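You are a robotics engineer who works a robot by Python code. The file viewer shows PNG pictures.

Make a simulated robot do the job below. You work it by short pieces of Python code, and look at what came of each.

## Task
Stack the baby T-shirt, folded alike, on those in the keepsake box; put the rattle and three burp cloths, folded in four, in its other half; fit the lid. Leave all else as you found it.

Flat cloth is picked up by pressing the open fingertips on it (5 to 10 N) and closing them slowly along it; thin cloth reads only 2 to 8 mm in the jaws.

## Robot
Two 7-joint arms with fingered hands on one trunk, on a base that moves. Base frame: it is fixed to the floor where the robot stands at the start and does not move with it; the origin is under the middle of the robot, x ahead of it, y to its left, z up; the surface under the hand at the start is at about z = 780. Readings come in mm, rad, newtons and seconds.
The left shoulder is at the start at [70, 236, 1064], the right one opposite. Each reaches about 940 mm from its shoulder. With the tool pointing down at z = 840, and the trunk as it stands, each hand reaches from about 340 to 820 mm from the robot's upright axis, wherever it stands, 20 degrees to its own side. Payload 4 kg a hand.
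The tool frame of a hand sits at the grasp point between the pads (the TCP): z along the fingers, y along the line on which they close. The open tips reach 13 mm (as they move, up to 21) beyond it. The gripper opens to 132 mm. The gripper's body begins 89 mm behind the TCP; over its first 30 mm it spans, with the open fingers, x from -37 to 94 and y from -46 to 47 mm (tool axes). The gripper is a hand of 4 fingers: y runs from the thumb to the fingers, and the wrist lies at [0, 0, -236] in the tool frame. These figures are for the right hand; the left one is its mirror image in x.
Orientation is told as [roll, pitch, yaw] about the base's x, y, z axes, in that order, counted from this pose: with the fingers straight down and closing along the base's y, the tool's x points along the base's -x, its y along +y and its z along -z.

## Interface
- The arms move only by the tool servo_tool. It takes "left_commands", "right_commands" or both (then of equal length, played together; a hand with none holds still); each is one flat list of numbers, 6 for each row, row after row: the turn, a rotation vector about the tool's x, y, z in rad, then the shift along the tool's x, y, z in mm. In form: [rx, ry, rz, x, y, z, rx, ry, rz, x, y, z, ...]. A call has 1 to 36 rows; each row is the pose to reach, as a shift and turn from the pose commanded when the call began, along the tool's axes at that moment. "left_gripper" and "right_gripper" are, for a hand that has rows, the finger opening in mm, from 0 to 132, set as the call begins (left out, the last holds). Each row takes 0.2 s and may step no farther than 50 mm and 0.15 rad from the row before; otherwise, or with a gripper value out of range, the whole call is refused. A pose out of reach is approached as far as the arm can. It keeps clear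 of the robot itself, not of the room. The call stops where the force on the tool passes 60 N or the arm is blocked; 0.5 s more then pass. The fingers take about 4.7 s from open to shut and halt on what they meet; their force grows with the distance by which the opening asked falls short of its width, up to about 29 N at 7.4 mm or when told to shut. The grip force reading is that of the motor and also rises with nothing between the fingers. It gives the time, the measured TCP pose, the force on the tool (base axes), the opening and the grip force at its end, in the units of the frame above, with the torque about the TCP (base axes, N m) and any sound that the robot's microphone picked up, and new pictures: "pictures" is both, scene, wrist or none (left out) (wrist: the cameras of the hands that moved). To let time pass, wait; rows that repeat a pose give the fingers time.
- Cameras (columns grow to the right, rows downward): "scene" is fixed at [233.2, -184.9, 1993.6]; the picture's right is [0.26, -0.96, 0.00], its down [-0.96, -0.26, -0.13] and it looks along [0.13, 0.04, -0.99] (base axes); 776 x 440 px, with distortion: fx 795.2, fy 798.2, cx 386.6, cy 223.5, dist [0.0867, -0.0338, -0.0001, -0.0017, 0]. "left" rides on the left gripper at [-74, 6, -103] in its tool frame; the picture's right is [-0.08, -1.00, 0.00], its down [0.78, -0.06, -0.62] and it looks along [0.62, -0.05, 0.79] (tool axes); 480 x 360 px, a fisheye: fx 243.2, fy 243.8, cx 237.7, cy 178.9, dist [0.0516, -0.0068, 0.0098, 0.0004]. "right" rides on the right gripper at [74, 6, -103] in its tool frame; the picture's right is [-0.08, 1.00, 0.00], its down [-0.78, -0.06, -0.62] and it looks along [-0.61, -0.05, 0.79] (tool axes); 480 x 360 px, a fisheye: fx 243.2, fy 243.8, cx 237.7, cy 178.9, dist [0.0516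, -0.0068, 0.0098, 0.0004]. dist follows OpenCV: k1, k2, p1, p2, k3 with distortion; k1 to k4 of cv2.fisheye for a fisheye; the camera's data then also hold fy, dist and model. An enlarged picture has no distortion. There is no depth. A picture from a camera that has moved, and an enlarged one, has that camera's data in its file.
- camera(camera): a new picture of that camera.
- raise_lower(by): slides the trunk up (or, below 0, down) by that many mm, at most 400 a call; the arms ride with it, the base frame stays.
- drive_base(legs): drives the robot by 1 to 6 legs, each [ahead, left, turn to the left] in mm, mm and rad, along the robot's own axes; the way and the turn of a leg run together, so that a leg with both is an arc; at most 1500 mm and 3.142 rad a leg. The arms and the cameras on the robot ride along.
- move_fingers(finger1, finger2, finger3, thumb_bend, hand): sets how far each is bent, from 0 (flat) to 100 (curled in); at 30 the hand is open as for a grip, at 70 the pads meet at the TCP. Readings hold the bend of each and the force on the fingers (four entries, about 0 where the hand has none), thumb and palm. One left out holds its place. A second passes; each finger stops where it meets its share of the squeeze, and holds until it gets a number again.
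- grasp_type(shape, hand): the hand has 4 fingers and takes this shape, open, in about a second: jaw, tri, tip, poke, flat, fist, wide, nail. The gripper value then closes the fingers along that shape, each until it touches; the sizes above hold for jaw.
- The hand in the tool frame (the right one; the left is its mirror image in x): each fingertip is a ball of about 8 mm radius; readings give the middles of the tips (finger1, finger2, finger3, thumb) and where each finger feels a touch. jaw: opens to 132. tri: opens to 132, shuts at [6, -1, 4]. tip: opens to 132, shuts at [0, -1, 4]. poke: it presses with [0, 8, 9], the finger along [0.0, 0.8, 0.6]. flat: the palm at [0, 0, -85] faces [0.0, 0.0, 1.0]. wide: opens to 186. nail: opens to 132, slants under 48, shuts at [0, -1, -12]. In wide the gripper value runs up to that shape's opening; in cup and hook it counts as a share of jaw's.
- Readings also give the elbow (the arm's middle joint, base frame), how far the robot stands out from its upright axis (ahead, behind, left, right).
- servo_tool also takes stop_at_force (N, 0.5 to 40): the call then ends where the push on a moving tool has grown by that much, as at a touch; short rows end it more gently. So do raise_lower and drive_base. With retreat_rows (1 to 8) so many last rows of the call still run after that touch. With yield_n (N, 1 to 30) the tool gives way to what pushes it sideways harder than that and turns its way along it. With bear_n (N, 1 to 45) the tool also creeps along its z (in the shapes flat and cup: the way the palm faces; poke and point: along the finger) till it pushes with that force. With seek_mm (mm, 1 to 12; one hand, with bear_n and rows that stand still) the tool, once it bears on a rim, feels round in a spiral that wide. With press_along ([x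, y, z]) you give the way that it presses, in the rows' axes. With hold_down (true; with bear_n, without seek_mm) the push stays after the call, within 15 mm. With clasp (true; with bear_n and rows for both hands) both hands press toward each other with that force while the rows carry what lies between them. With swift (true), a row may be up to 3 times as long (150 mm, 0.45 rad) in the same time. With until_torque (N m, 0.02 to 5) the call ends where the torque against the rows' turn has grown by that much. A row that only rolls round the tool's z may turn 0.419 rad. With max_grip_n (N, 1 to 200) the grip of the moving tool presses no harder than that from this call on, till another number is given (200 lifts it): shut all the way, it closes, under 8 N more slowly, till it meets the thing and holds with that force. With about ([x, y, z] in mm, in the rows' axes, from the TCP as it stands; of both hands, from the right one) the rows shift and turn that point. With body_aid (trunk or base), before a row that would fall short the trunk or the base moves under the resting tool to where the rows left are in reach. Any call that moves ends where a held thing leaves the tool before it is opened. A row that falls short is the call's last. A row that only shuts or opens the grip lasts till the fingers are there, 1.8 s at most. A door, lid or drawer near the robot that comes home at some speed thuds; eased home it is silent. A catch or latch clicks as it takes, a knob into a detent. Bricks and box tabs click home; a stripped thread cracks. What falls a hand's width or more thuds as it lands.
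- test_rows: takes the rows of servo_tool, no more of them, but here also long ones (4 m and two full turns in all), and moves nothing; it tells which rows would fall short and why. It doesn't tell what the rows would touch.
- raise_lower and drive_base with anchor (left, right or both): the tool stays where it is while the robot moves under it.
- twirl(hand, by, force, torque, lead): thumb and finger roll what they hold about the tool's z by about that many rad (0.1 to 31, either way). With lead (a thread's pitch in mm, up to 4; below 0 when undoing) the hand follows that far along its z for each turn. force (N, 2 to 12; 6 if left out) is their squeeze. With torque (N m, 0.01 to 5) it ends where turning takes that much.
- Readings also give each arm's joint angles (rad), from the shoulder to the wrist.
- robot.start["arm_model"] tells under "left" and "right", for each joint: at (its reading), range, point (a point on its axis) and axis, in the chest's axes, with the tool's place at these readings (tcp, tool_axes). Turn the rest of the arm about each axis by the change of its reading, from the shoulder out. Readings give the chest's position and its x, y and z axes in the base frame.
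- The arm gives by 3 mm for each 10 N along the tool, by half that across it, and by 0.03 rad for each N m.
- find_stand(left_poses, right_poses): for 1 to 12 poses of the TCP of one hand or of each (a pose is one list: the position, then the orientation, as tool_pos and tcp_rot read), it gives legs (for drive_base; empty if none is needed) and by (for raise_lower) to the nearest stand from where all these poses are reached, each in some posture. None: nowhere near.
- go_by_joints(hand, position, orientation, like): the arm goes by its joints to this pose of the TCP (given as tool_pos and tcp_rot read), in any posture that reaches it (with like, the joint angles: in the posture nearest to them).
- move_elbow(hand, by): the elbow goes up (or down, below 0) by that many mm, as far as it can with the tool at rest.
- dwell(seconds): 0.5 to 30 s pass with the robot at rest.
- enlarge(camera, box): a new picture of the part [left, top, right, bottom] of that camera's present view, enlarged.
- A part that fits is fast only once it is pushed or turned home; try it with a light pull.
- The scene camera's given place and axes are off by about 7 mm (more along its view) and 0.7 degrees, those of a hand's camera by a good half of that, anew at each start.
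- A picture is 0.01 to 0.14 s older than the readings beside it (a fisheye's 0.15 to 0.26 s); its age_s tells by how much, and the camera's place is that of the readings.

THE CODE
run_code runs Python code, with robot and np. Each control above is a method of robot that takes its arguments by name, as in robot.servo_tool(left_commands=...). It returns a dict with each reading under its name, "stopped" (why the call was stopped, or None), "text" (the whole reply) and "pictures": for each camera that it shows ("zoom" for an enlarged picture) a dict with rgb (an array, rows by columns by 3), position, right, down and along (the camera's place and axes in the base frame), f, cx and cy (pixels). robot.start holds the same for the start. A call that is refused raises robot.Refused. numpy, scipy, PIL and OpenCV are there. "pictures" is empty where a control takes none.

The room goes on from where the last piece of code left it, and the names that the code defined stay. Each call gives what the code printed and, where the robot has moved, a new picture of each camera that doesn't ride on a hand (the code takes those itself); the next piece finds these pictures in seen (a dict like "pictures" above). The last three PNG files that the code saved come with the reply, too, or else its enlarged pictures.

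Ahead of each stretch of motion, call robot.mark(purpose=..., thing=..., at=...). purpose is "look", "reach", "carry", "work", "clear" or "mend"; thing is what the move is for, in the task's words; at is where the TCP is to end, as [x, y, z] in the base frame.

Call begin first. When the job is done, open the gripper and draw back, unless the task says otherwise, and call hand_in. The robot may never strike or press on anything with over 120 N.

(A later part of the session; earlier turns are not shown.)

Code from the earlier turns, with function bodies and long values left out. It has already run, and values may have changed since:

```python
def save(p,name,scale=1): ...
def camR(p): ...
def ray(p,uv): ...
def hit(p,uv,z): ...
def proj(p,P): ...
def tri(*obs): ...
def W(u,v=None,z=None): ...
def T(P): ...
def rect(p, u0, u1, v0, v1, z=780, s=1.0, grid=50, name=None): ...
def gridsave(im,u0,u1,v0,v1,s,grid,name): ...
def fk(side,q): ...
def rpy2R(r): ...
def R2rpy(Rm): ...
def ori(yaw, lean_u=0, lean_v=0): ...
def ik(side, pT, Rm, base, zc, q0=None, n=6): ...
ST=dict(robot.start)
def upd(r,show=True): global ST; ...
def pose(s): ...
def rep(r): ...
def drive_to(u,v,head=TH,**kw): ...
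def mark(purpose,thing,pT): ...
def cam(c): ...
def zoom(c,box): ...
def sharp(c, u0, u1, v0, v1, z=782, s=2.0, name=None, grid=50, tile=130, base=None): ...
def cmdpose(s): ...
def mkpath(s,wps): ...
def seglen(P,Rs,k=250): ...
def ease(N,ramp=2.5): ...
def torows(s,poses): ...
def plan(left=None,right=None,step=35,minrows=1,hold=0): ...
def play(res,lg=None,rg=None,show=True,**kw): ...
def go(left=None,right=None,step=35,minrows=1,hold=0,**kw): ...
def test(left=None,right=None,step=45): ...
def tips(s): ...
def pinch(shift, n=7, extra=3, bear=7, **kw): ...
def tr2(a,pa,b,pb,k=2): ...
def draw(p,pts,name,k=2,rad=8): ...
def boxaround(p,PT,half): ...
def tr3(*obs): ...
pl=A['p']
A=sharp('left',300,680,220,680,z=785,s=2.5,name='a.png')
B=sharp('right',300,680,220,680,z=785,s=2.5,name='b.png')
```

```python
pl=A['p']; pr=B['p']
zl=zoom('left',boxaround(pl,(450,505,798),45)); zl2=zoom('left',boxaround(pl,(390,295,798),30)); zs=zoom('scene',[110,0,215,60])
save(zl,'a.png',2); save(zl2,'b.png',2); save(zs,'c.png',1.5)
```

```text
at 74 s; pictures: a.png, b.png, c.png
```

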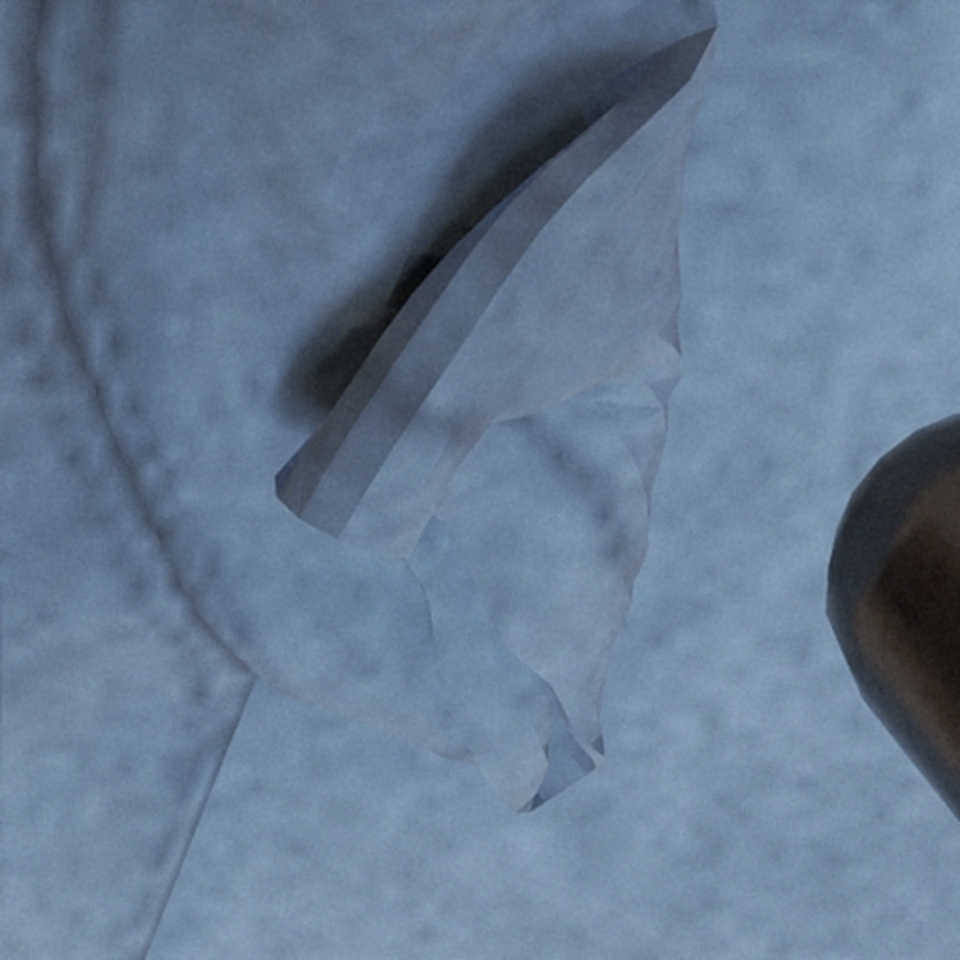

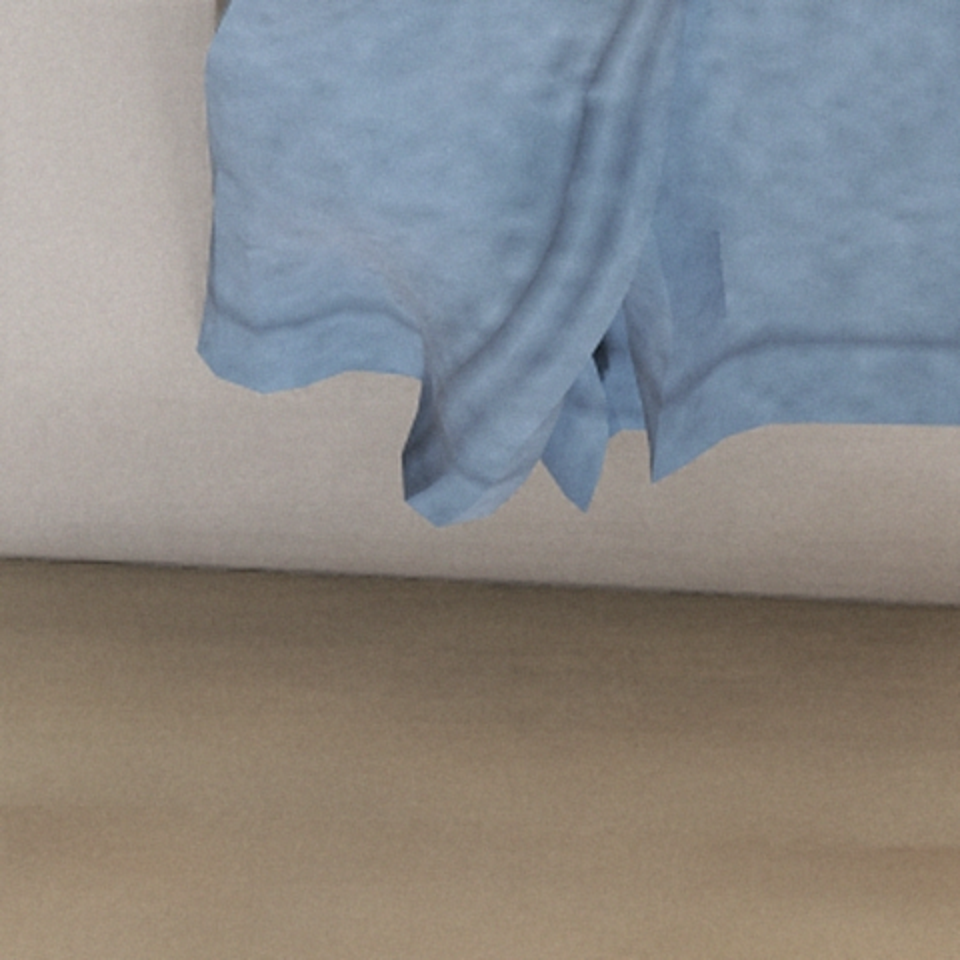

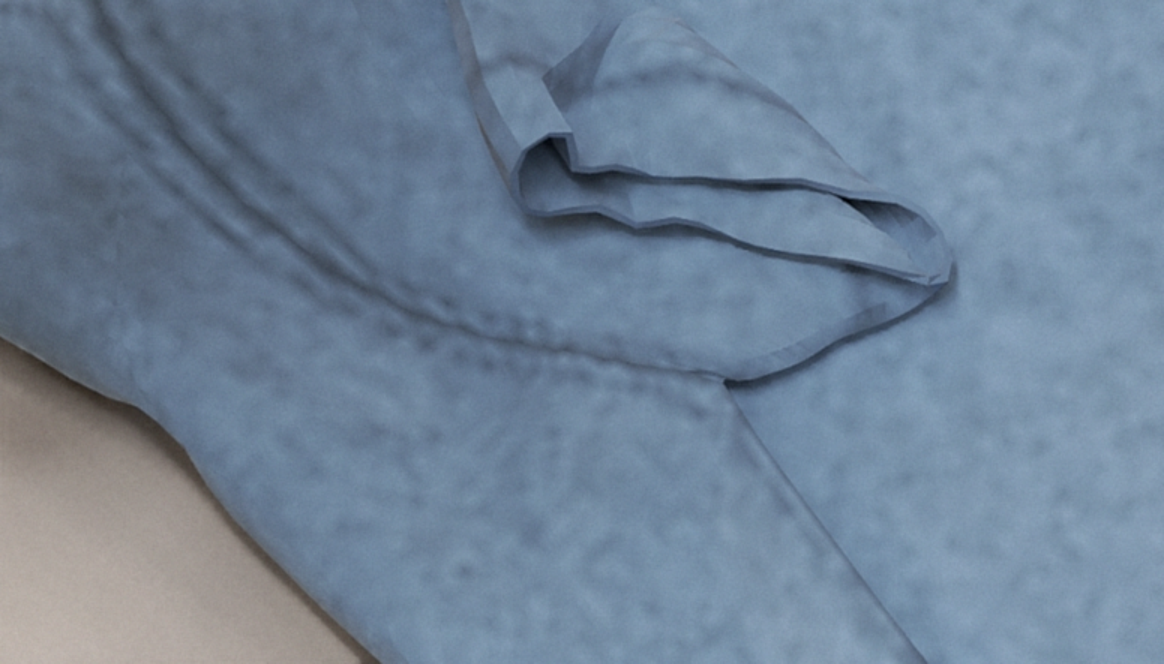

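```python
print('tip',tr3((zl,(278,485),2),(zs,(515,190),1.5)),tr3((zl,(410,555),2),(zs,(570,133),1.5)),'lower',tr3((zl,(530,810),2),(zs,(930,283),1.5)),'armpit',tr3((zl,(255,680),2),(zs,(724,383),1.5)))
pl0=A['p']; zl_a=zl; zl2_a=zl2
mark('mend','baby T-shirt',(440,507,803))
r=go(left=[((436,520,860),ori(90)),(440,508,835)],right=[((520,302,850),ori(90,2)),((430,302,850),ori(90)),(388,302,838)],step=25,lg=24,rg=18)
pl=cam('left'); pr=cam('right')
zl=zoom('left',boxaround(pl,(445,507,798),65)); zr=zoom('right',boxaround(pr,(388,300,798),65))
save(zl,'a.png',2); save(zr,'b.png',2)
```

```text
tip (array([433.9, 506.6, 801.4]), array([2.7, 2.7])) (array([445.4, 503.5, 806.5]), array([1.7, 1.7])) lower (array([463.8, 458.1, 787.9]), array([1.4, 1.4])) armpit (array([433.5, 472. , 786.2]), array([2.2, 2.2]))
t 76.7 stopped None
  l [440.1 507.6 834.3] yaw 90.2 z [-0. -0. -1.] F [-0.1  0.3 -0.4] w 24.9 g 0.1 ff [0.1, 0.0, 0.0, 0.1, 0.0, 0.1] q [1.92, 0.33, -2.05, 1.97, -1.11, 0.17, 0.03]
  r [387.7 300.7 837.3] yaw 90.0 z [ 0.  0. -1.] F [-0.1 -0.1 -0.1] w 16.5 g 0.1 ff [0.0, 0.0, 0.0, 0.1, 0.1, 0.1] q [1.96, 0.55, -2.08, 2.24, -1.14, 0.08, 0.06]
  | left joints allow a turn about the tool's z of: [3.142, -2.967] | right joints allow a turn about the tool's z of: [2.967, -3.142]
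at 77 s; pictures: scene, a.png, b.png
```

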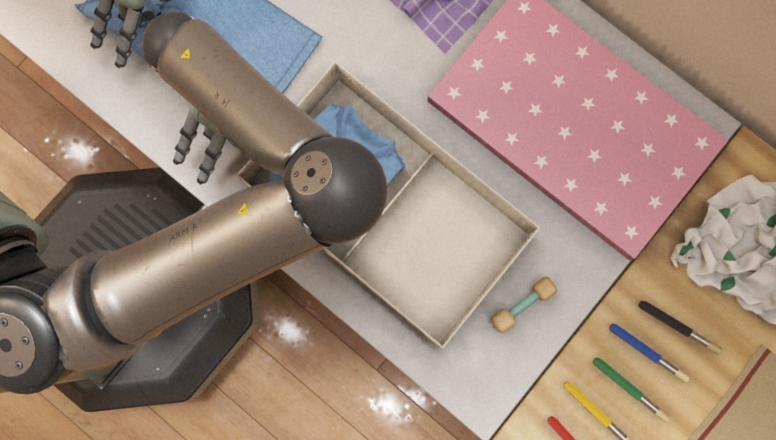

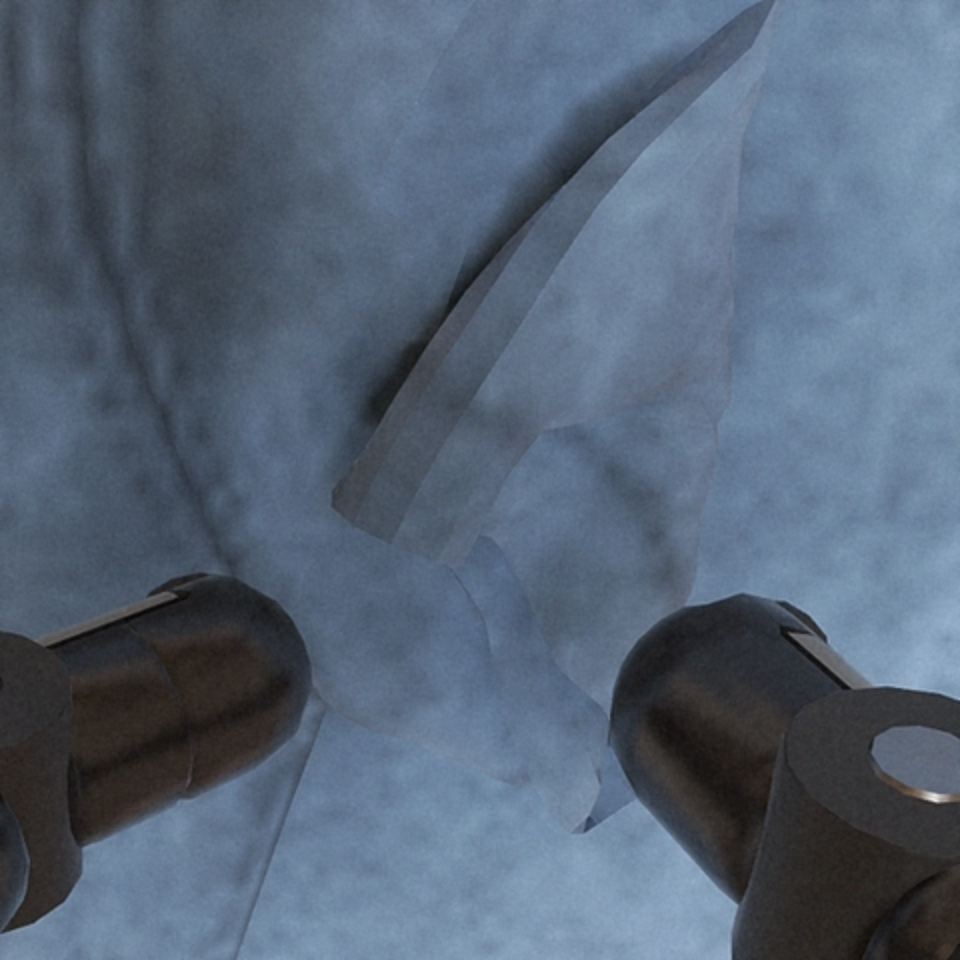

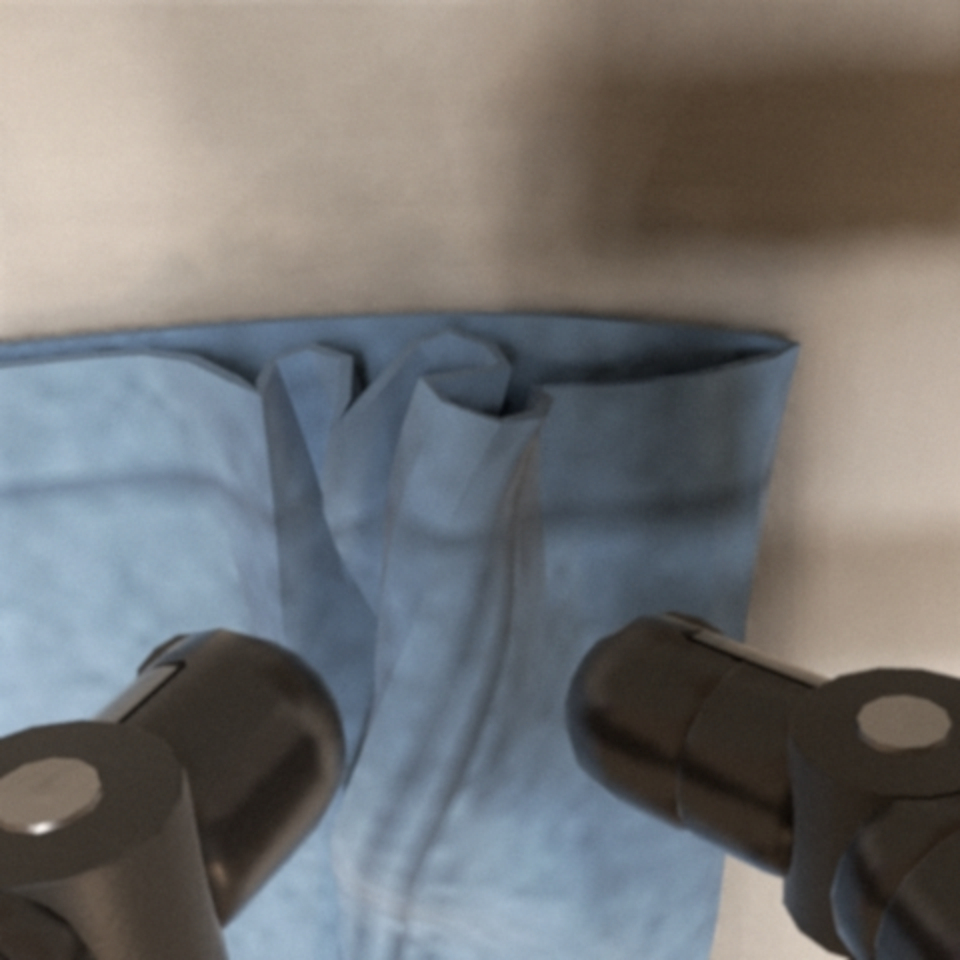

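```python
print('curl',tr3((zr,(495,418),2),(zl2_a,(440,526),2)),tr3((zr,(548,400),2),(zl2_a,(403,495),2)),'ridge',tr3((zr,(262,385),2),(zl2_a,(653,482),2)),'fold',tr3((zr,(797,345),2),(zl2_a,(198,350),2)))
print('tip',tr3((zl,(333,497),2),(zl_a,(278,485),2)),tr3((zl,(447,566),2),(zl_a,(410,555),2)))
draw(zl,[(440-19,508,798),(440+21,508,799)],'a.png'); draw(zr,[(388-15,303,800),(388+17,303,801)],'b.png')
```

```text
curl (array([384.1, 288.3, 803.7]), array([1.7, 1.7])) (array([379.4, 288.5, 800.4]), array([1.6, 1.6])) ridge (array([406. , 286.7, 796.6]), array([0.9, 0.9])) fold (array([354.6, 291.5, 785.5]), array([2.1, 2.1]))
tip (array([431.1, 516.6, 815.8]), array([0.4, 0.4])) (array([441.1, 518.2, 827.7]), array([0.4, 0.4]))
at 77 s; pictures: a.png, b.png
```

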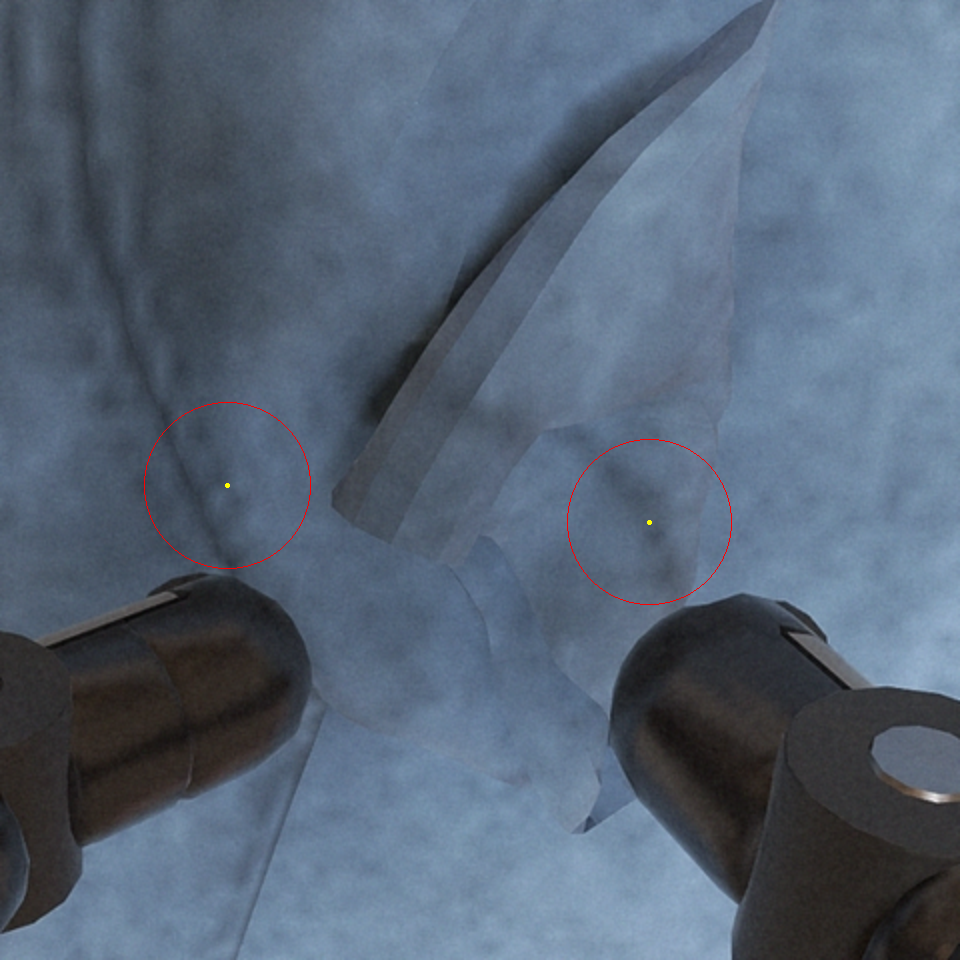

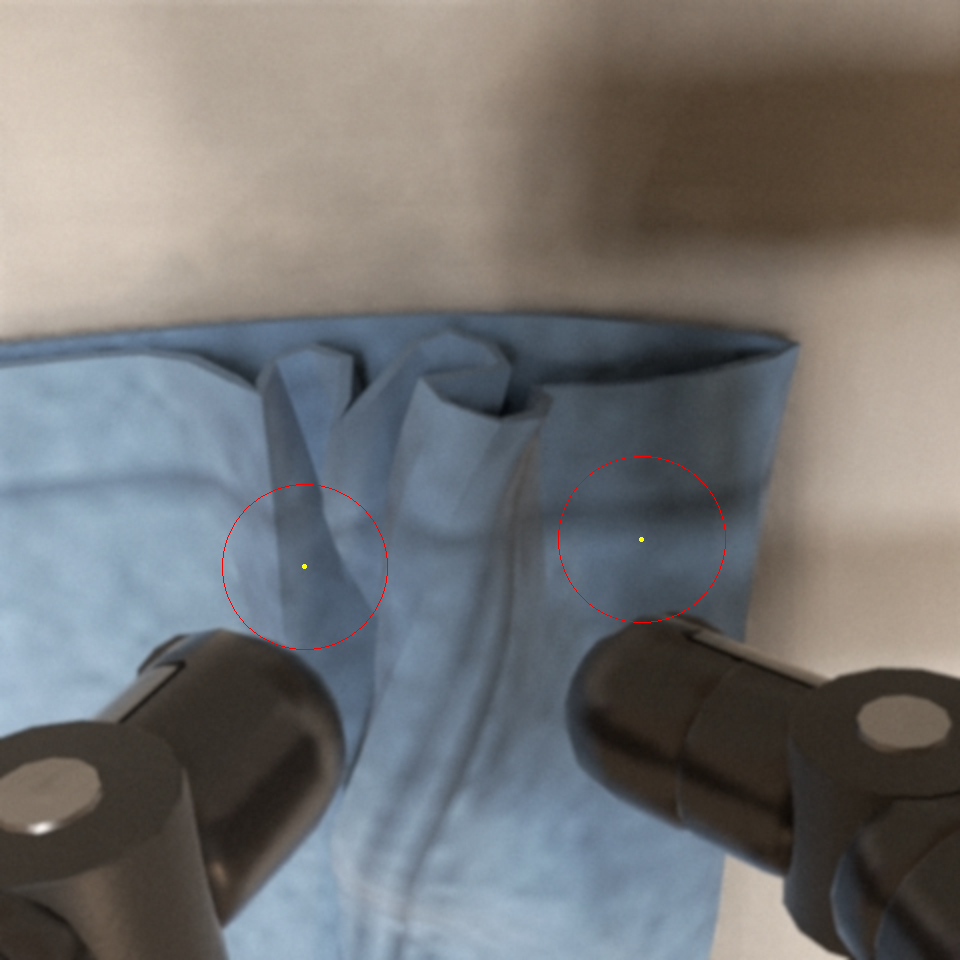

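```python
r=go(left=[(440,512,803)],right=[(387,299,802)],step=12,show=False)
r=go(left=[(440,512,803)],right=[(387,299,802)],minrows=6,lg=0,rg=0)
save(zoom('left',[170,80,310,220]),'a.png',1.5); save(zoom('right',[170,80,310,220]),'b.png',1.5)
r=go(left=[(452,520,835),((440,535,885),ori(90,3))],right=[(390,300,808),(392,301,814)],step=15)
save(cam('left'),'c.png',2)
```

```text
t 81.4 stopped None
  l [439.9 511.4 802.7] yaw 90.2 z [-0. -0. -1.] F [0.1 0.6 0. ] w 0.0 g 13.8 ff [0.0, 0.0, 0.0, 0.0, 0.0, 0.0] q [1.88, 0.32, -2.1, 1.96, -1.06, 0.12, 0.02]
  r [387.5 299.2 802.4] yaw 90.0 z [ 0.  0. -1.] F [0.3 0.  0.9] w 0.0 g 13.8 ff [0.0, 0.1, 0.1, 0.0, 0.0, 0.1] q [1.9, 0.53, -2.13, 2.21, -1.09, -0.0, 0.03]
  | left joints allow a turn about the tool's z of: [3.142, -2.967] | right joints allow a turn about the tool's z of: [2.967, -3.142]
t 83.5 stopped None
  l [439.8 535.6 885.3] yaw 89.7 z [-0.05  0.   -1.  ] F [-0.   0.1 -0.4] w 0.0 g 14.0 ff [0.0, 0.0, 0.0, 0.1, 0.1, 0.0] q [2.03, 0.42, -2.02, 2.0, -1.17, 0.32, -0.04]
  r [392.2 300.9 813.1] yaw 90.0 z [ 0.  0. -1.] F [0. 0. 0.] w 0.0 g 14.0 ff [0.0, 0.0, 0.0, 0.1, 0.0, 0.1] q [1.92, 0.53, -2.12, 2.21, -1.1, 0.03, 0.03]
  | left joints allow a turn about the tool's z of: [3.142, -2.967] | right joints allow a turn about the tool's z of: [2.967, -3.142]
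at 84 s; pictures: scene, a.png, b.png, c.png
```

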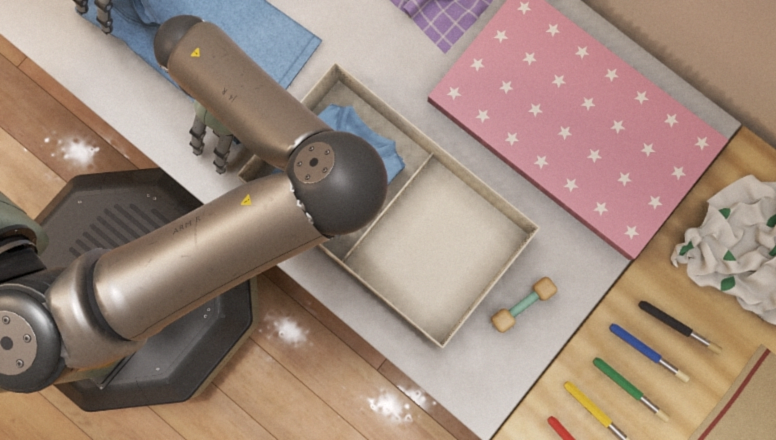

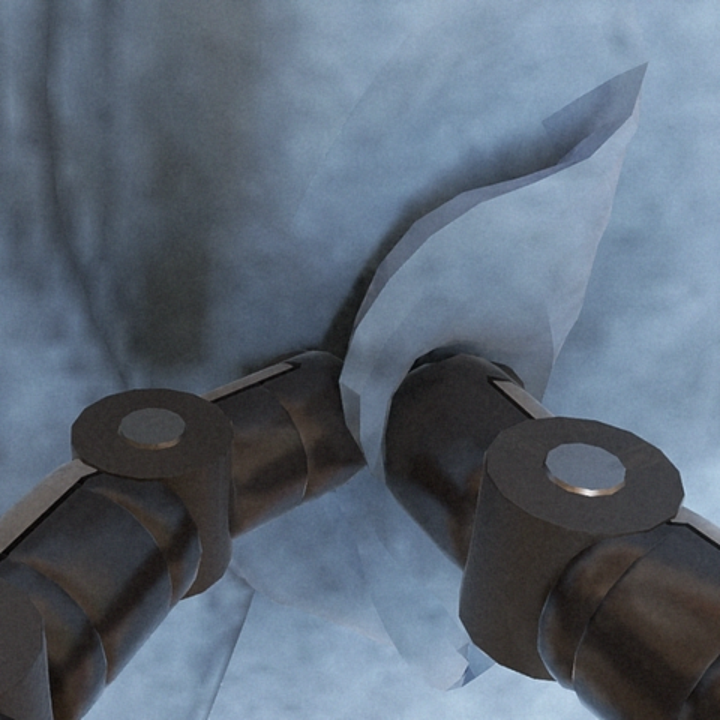

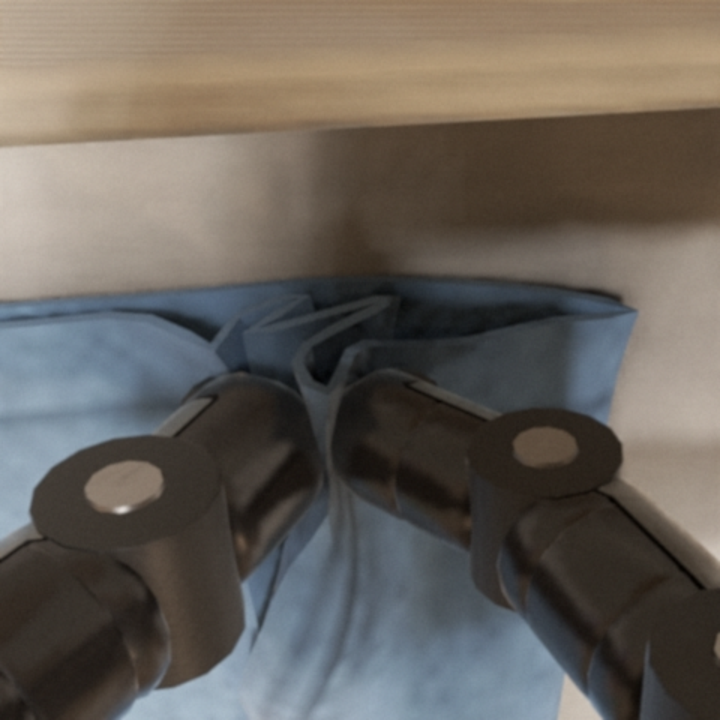

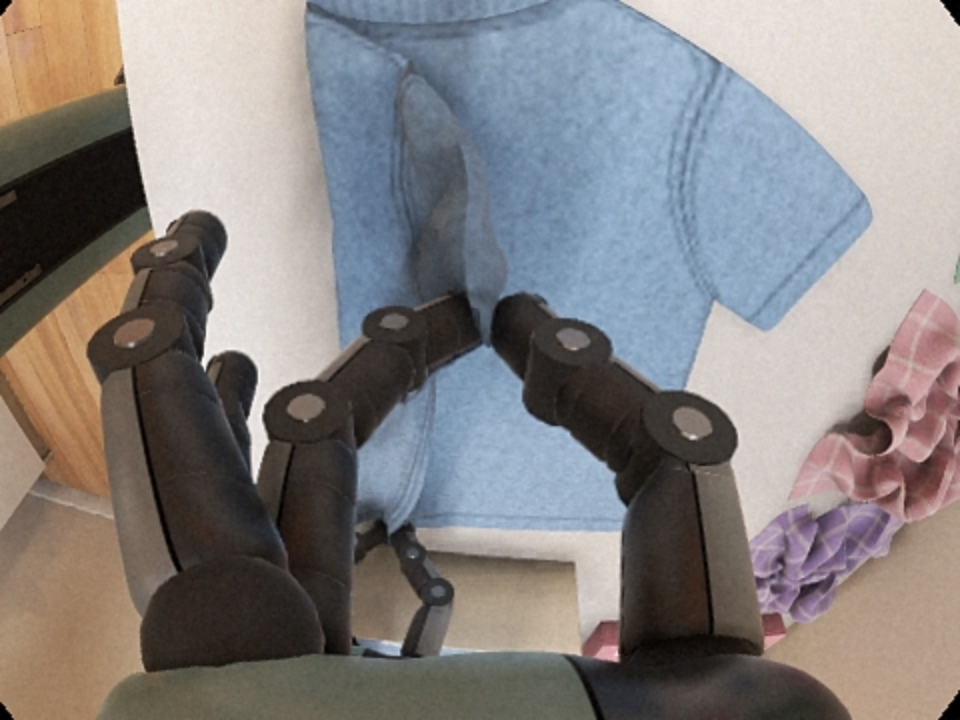

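```python
r=go(left=[((385,545,925),ori(90,5)),((320,549,918),ori(90,9)),((262,551,878),ori(90,12))],right=[(375,301,826),(350,301,825),(328,301,806)],step=16)
A=sharp('left',240,660,220,680,z=785,s=2.2,name='a.png'); save(A['p'],'b.png',2); save(cam('right'),'c.png',2)
```

```text
t 87.1 stopped None
  l [261.5 550.5 876.5] yaw 90.1 z [-0.21 -0.   -0.98] F [ 0.5 -0.1 -0.2] w 0.0 g 13.8 ff [0.0, 0.1, 0.0, 0.0, 0.1, 0.1] q [2.0, 0.52, -1.92, 2.48, -1.12, 0.31, 0.37]
  r [327.  301.  806.4] yaw 90.0 z [ 0. -0. -1.] F [-0.4  0.2  0.2] w 0.0 g 14.3 ff [0.1, 0.0, 0.0, 0.0, 0.0, 0.1] q [1.9, 0.52, -2.12, 2.4, -1.11, -0.08, 0.22]
  | left joints allow a turn about the tool's z of: [3.316, -2.618] | right joints allow a turn about the tool's z of: [2.793, -3.142]
at 87 s; pictures: scene, a.png, b.png, c.png
```

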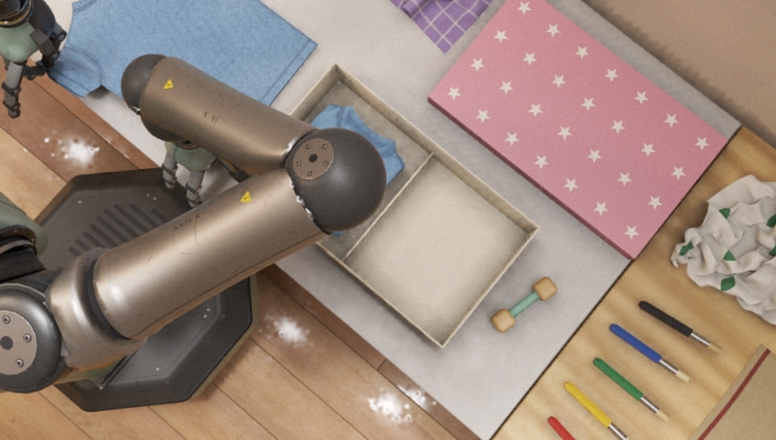

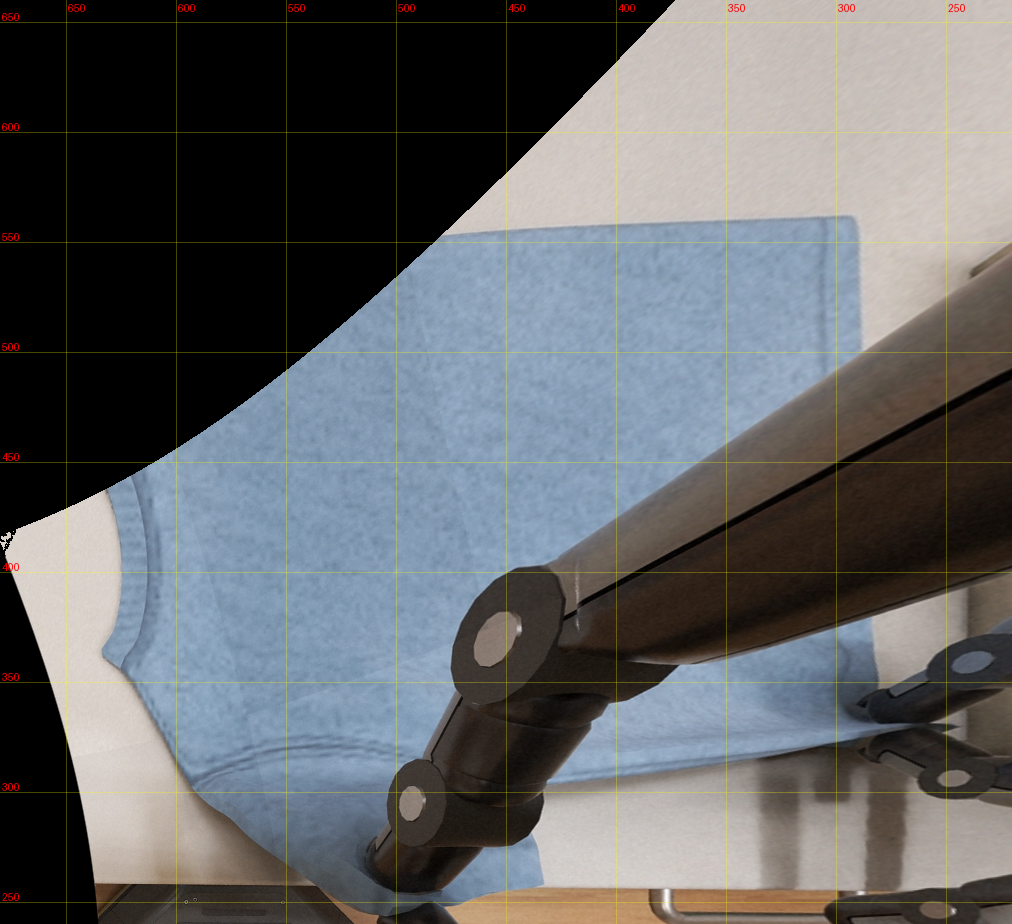

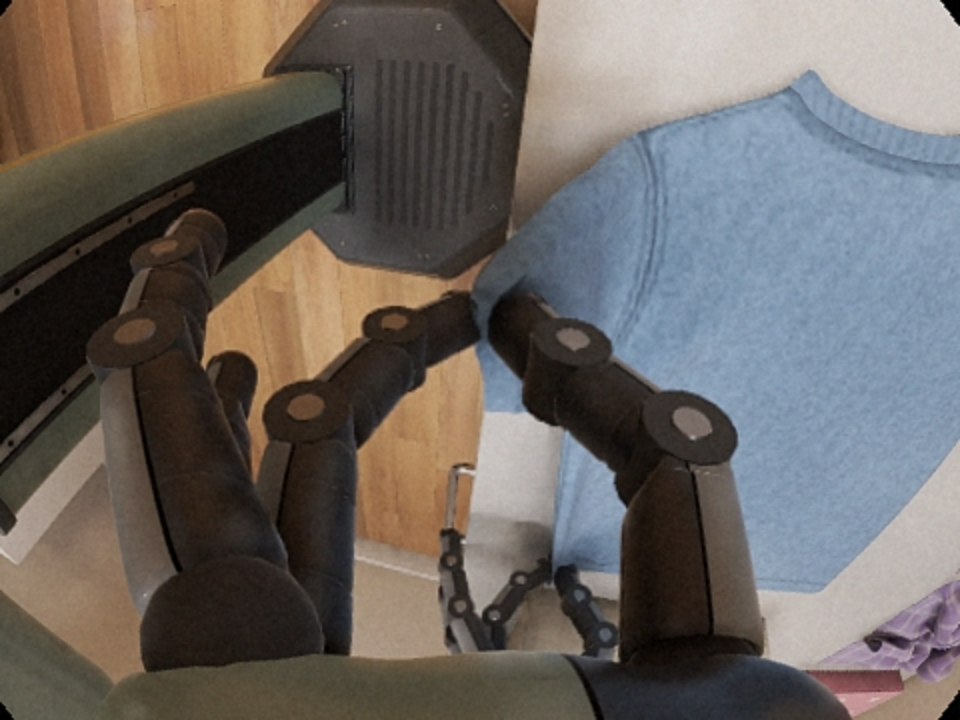

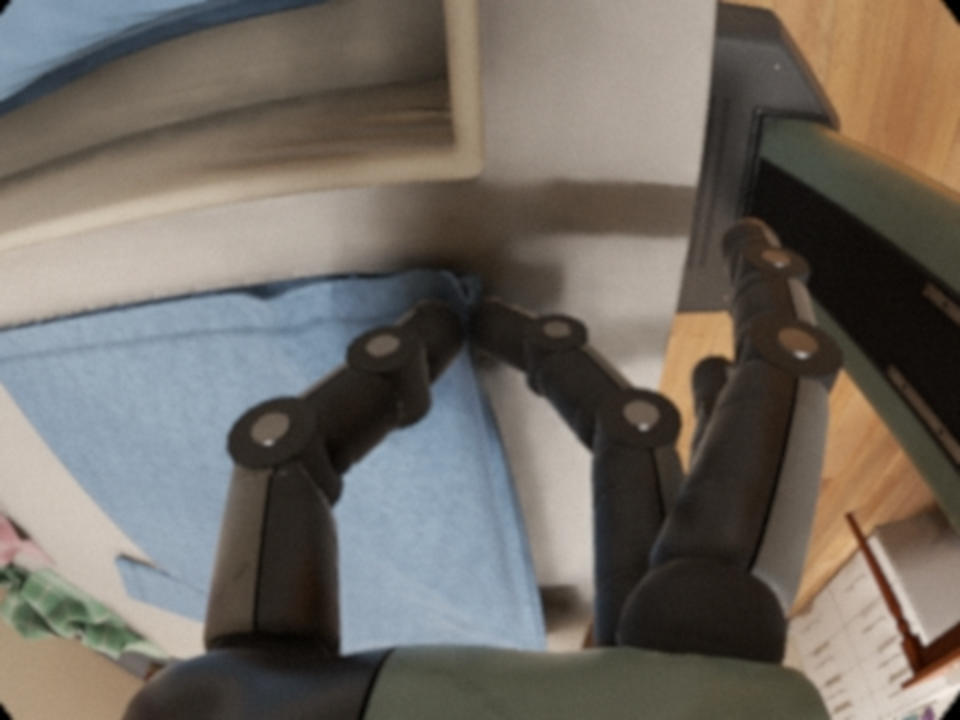

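```python
mark('work','baby T-shirt',(458,554,814))
r=go(left=[((300,551,888),ori(90,11)),((345,551,890),ori(90,10)),((405,552,870),ori(90,10)),((442,553,840),ori(90,10)),((456,554,816),ori(90,10))],
     right=[((335,301,812),ori(90,1)),((350,301,819),ori(90,3)),((375,301,821),ori(90,6)),((395,301,814),ori(90,9)),((403,301,807),ori(90,10))],step=15)
A=sharp('left',280,640,220,680,z=785,s=2.3,name='a.png'); C=sharp('scene',280,640,220,680,z=785,s=2.3,name='c.png'); B=sharp('right',280,640,220,680,z=785,s=2.3,name='b.png')
```

```text
t 91.2 stopped None
  l [456.6 554.1 816.7] yaw 90.1 z [-0.17  0.01 -0.99] F [-0.3  0.2 -0.4] w 0.0 g 15.0 ff [0.1, 0.0, 0.1, 0.1, 0.0, 0.0] q [1.9, 0.38, -2.14, 1.81, -1.11, 0.36, -0.2]
  r [402.9 301.2 806.8] yaw 89.9 z [-0.17  0.   -0.99] F [-0.3 -0.1  0.3] w 0.0 g 14.5 ff [0.0, 0.0, 0.0, 0.1, 0.0, 0.1] q [1.88, 0.5, -2.12, 2.02, -1.12, 0.24, -0.11]
  | left joints allow a turn about the tool's z of: [2.967, -3.316] | right joints allow a turn about the tool's z of: [3.142, -2.967]
at 92 s; pictures: scene, a.png, c.png, b.png
```

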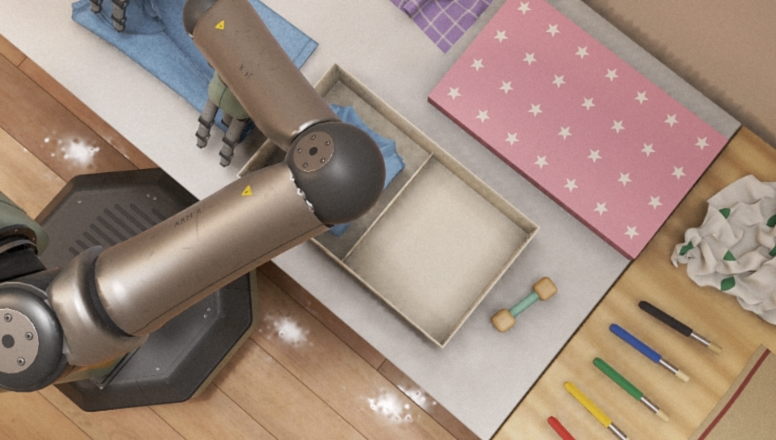

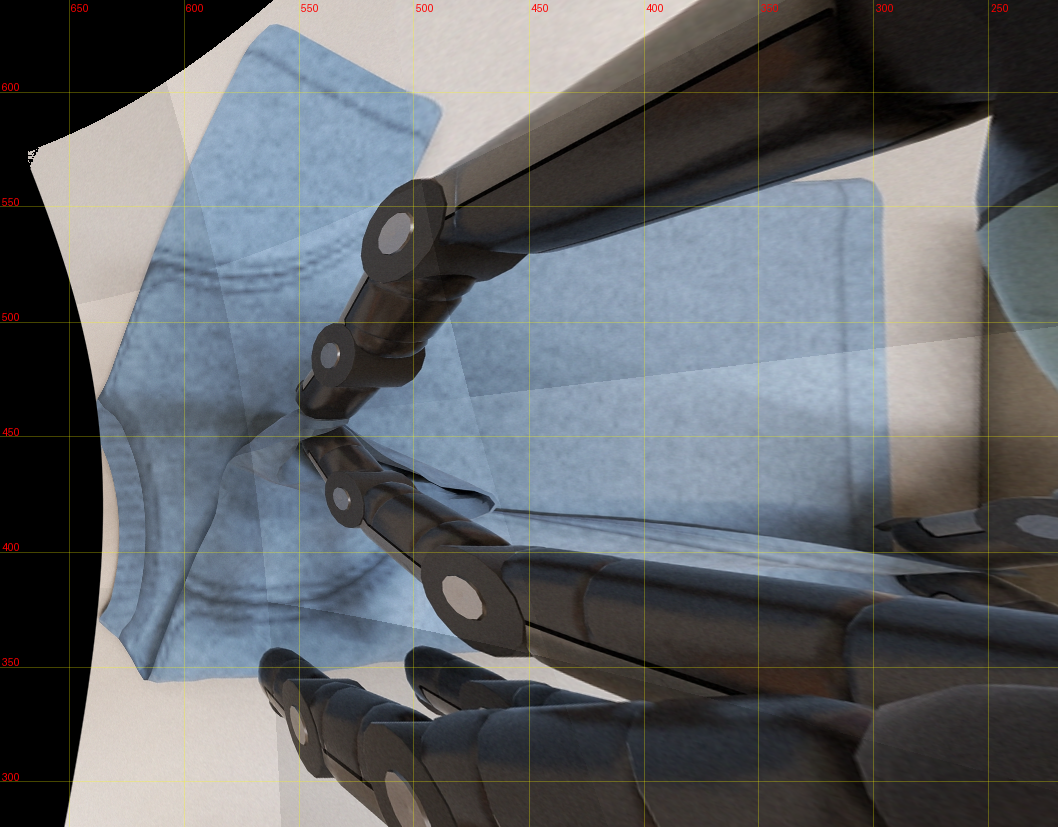

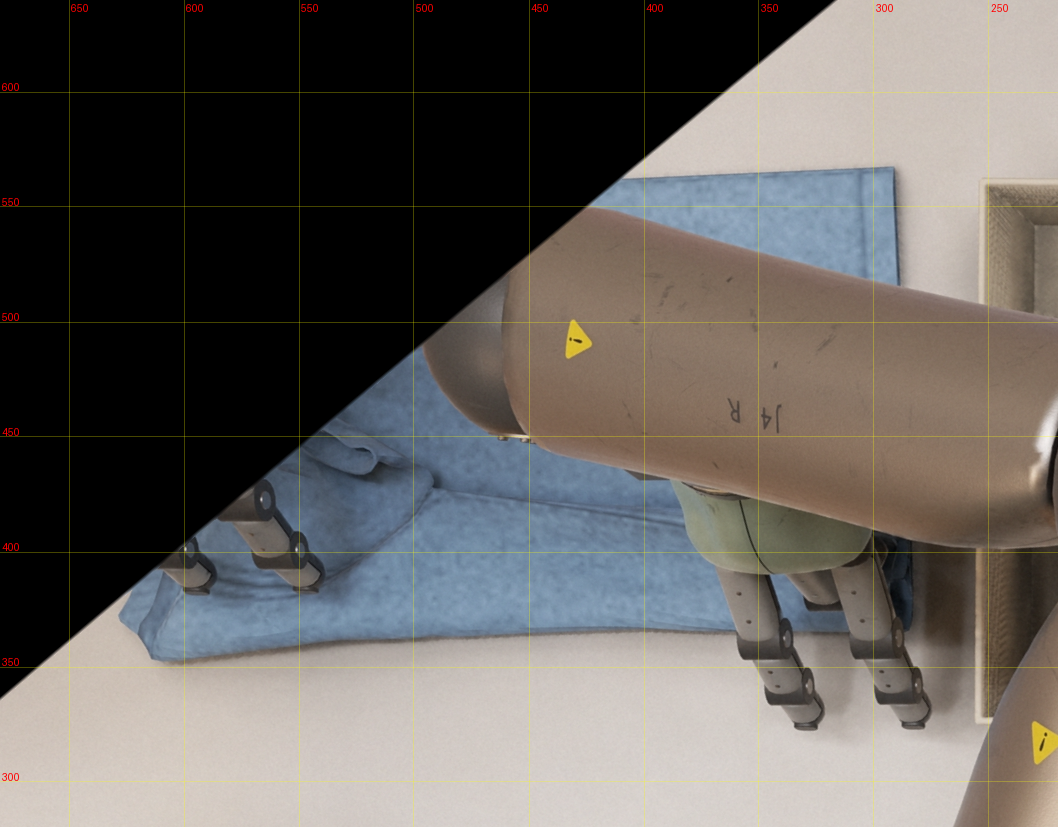

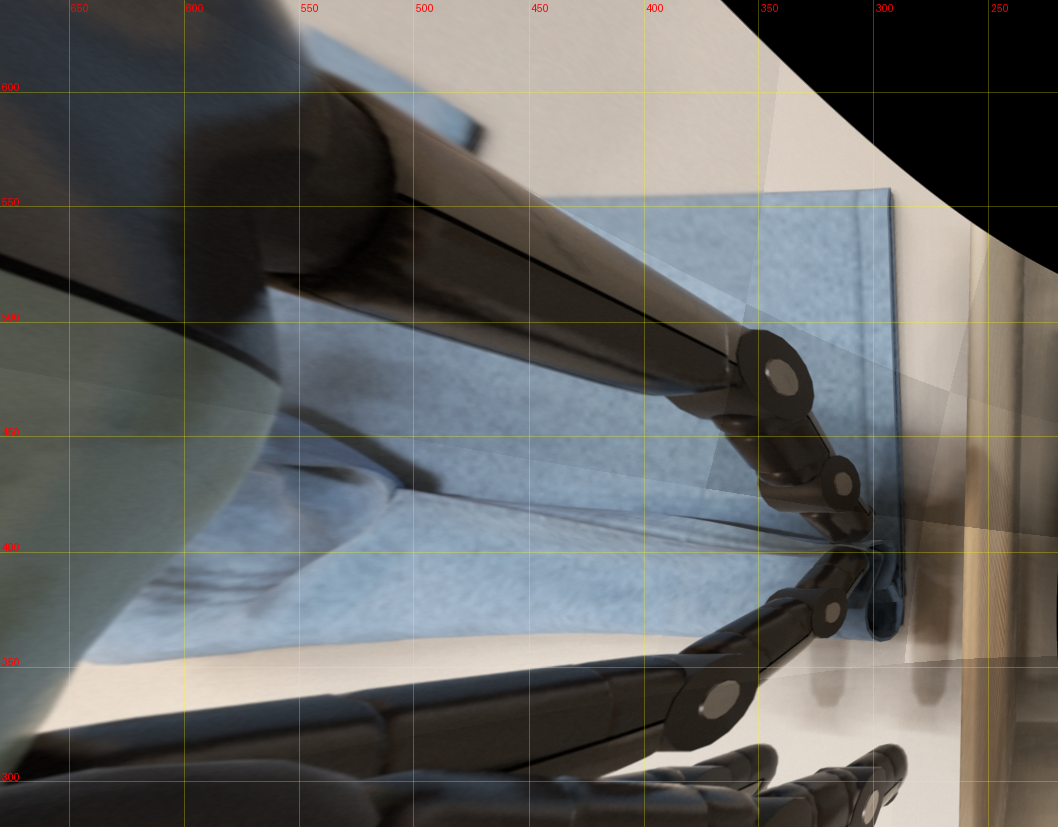

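```python
r=go(left=[(465,552,807)],right=[(404,301,802)],step=8,show=False)
mark('clear','baby T-shirt',(480,552,840))
r=go(left=[(470,552,807)],right=[(409,301,803)],minrows=6,lg=20,rg=20,show=False)
mark('reach','baby T-shirt',(620,556,830))
r=go(left=[(484,552,832),((560,560,865),ori(90,5)),((620,557,845),ori(90,5))],right=[(421,301,828),((490,304,855),ori(90,5)),((553,308,840),ori(90,5))],step=25)
A=sharp('left',300,680,220,680,z=784,s=2.3,name='a.png'); B=sharp('right',300,680,220,680,z=784,s=2.3,name='b.png'); C=sharp('scene',300,680,220,680,z=784,s=2.3,name='c.png')
```

```text
t 97.6 stopped None
  l [619.7 557.  844.6] yaw 89.8 z [-0.09 -0.   -1.  ] F [-0.1 -0.1 -0.5] w 20.9 g 0.0 ff [0.1, 0.1, 0.0, 0.0, 0.1, 0.0] q [1.86, 0.13, -2.26, 1.12, -1.15, 0.61, -0.58]
  r [553.2 308.4 839.3] yaw 89.9 z [-0.1 -0.  -1. ] F [-0.   0.1  0.1] w 20.7 g 0.0 ff [0.1, 0.0, 0.0, 0.1, 0.0, 0.0] q [1.91, 0.32, -2.17, 1.5, -1.14, 0.44, -0.41]
  | left joints allow a turn about the tool's z of: [2.618, -3.665] | right joints allow a turn about the tool's z of: [3.491, -2.793]
at 98 s; pictures: scene, a.png, b.png, c.png
```

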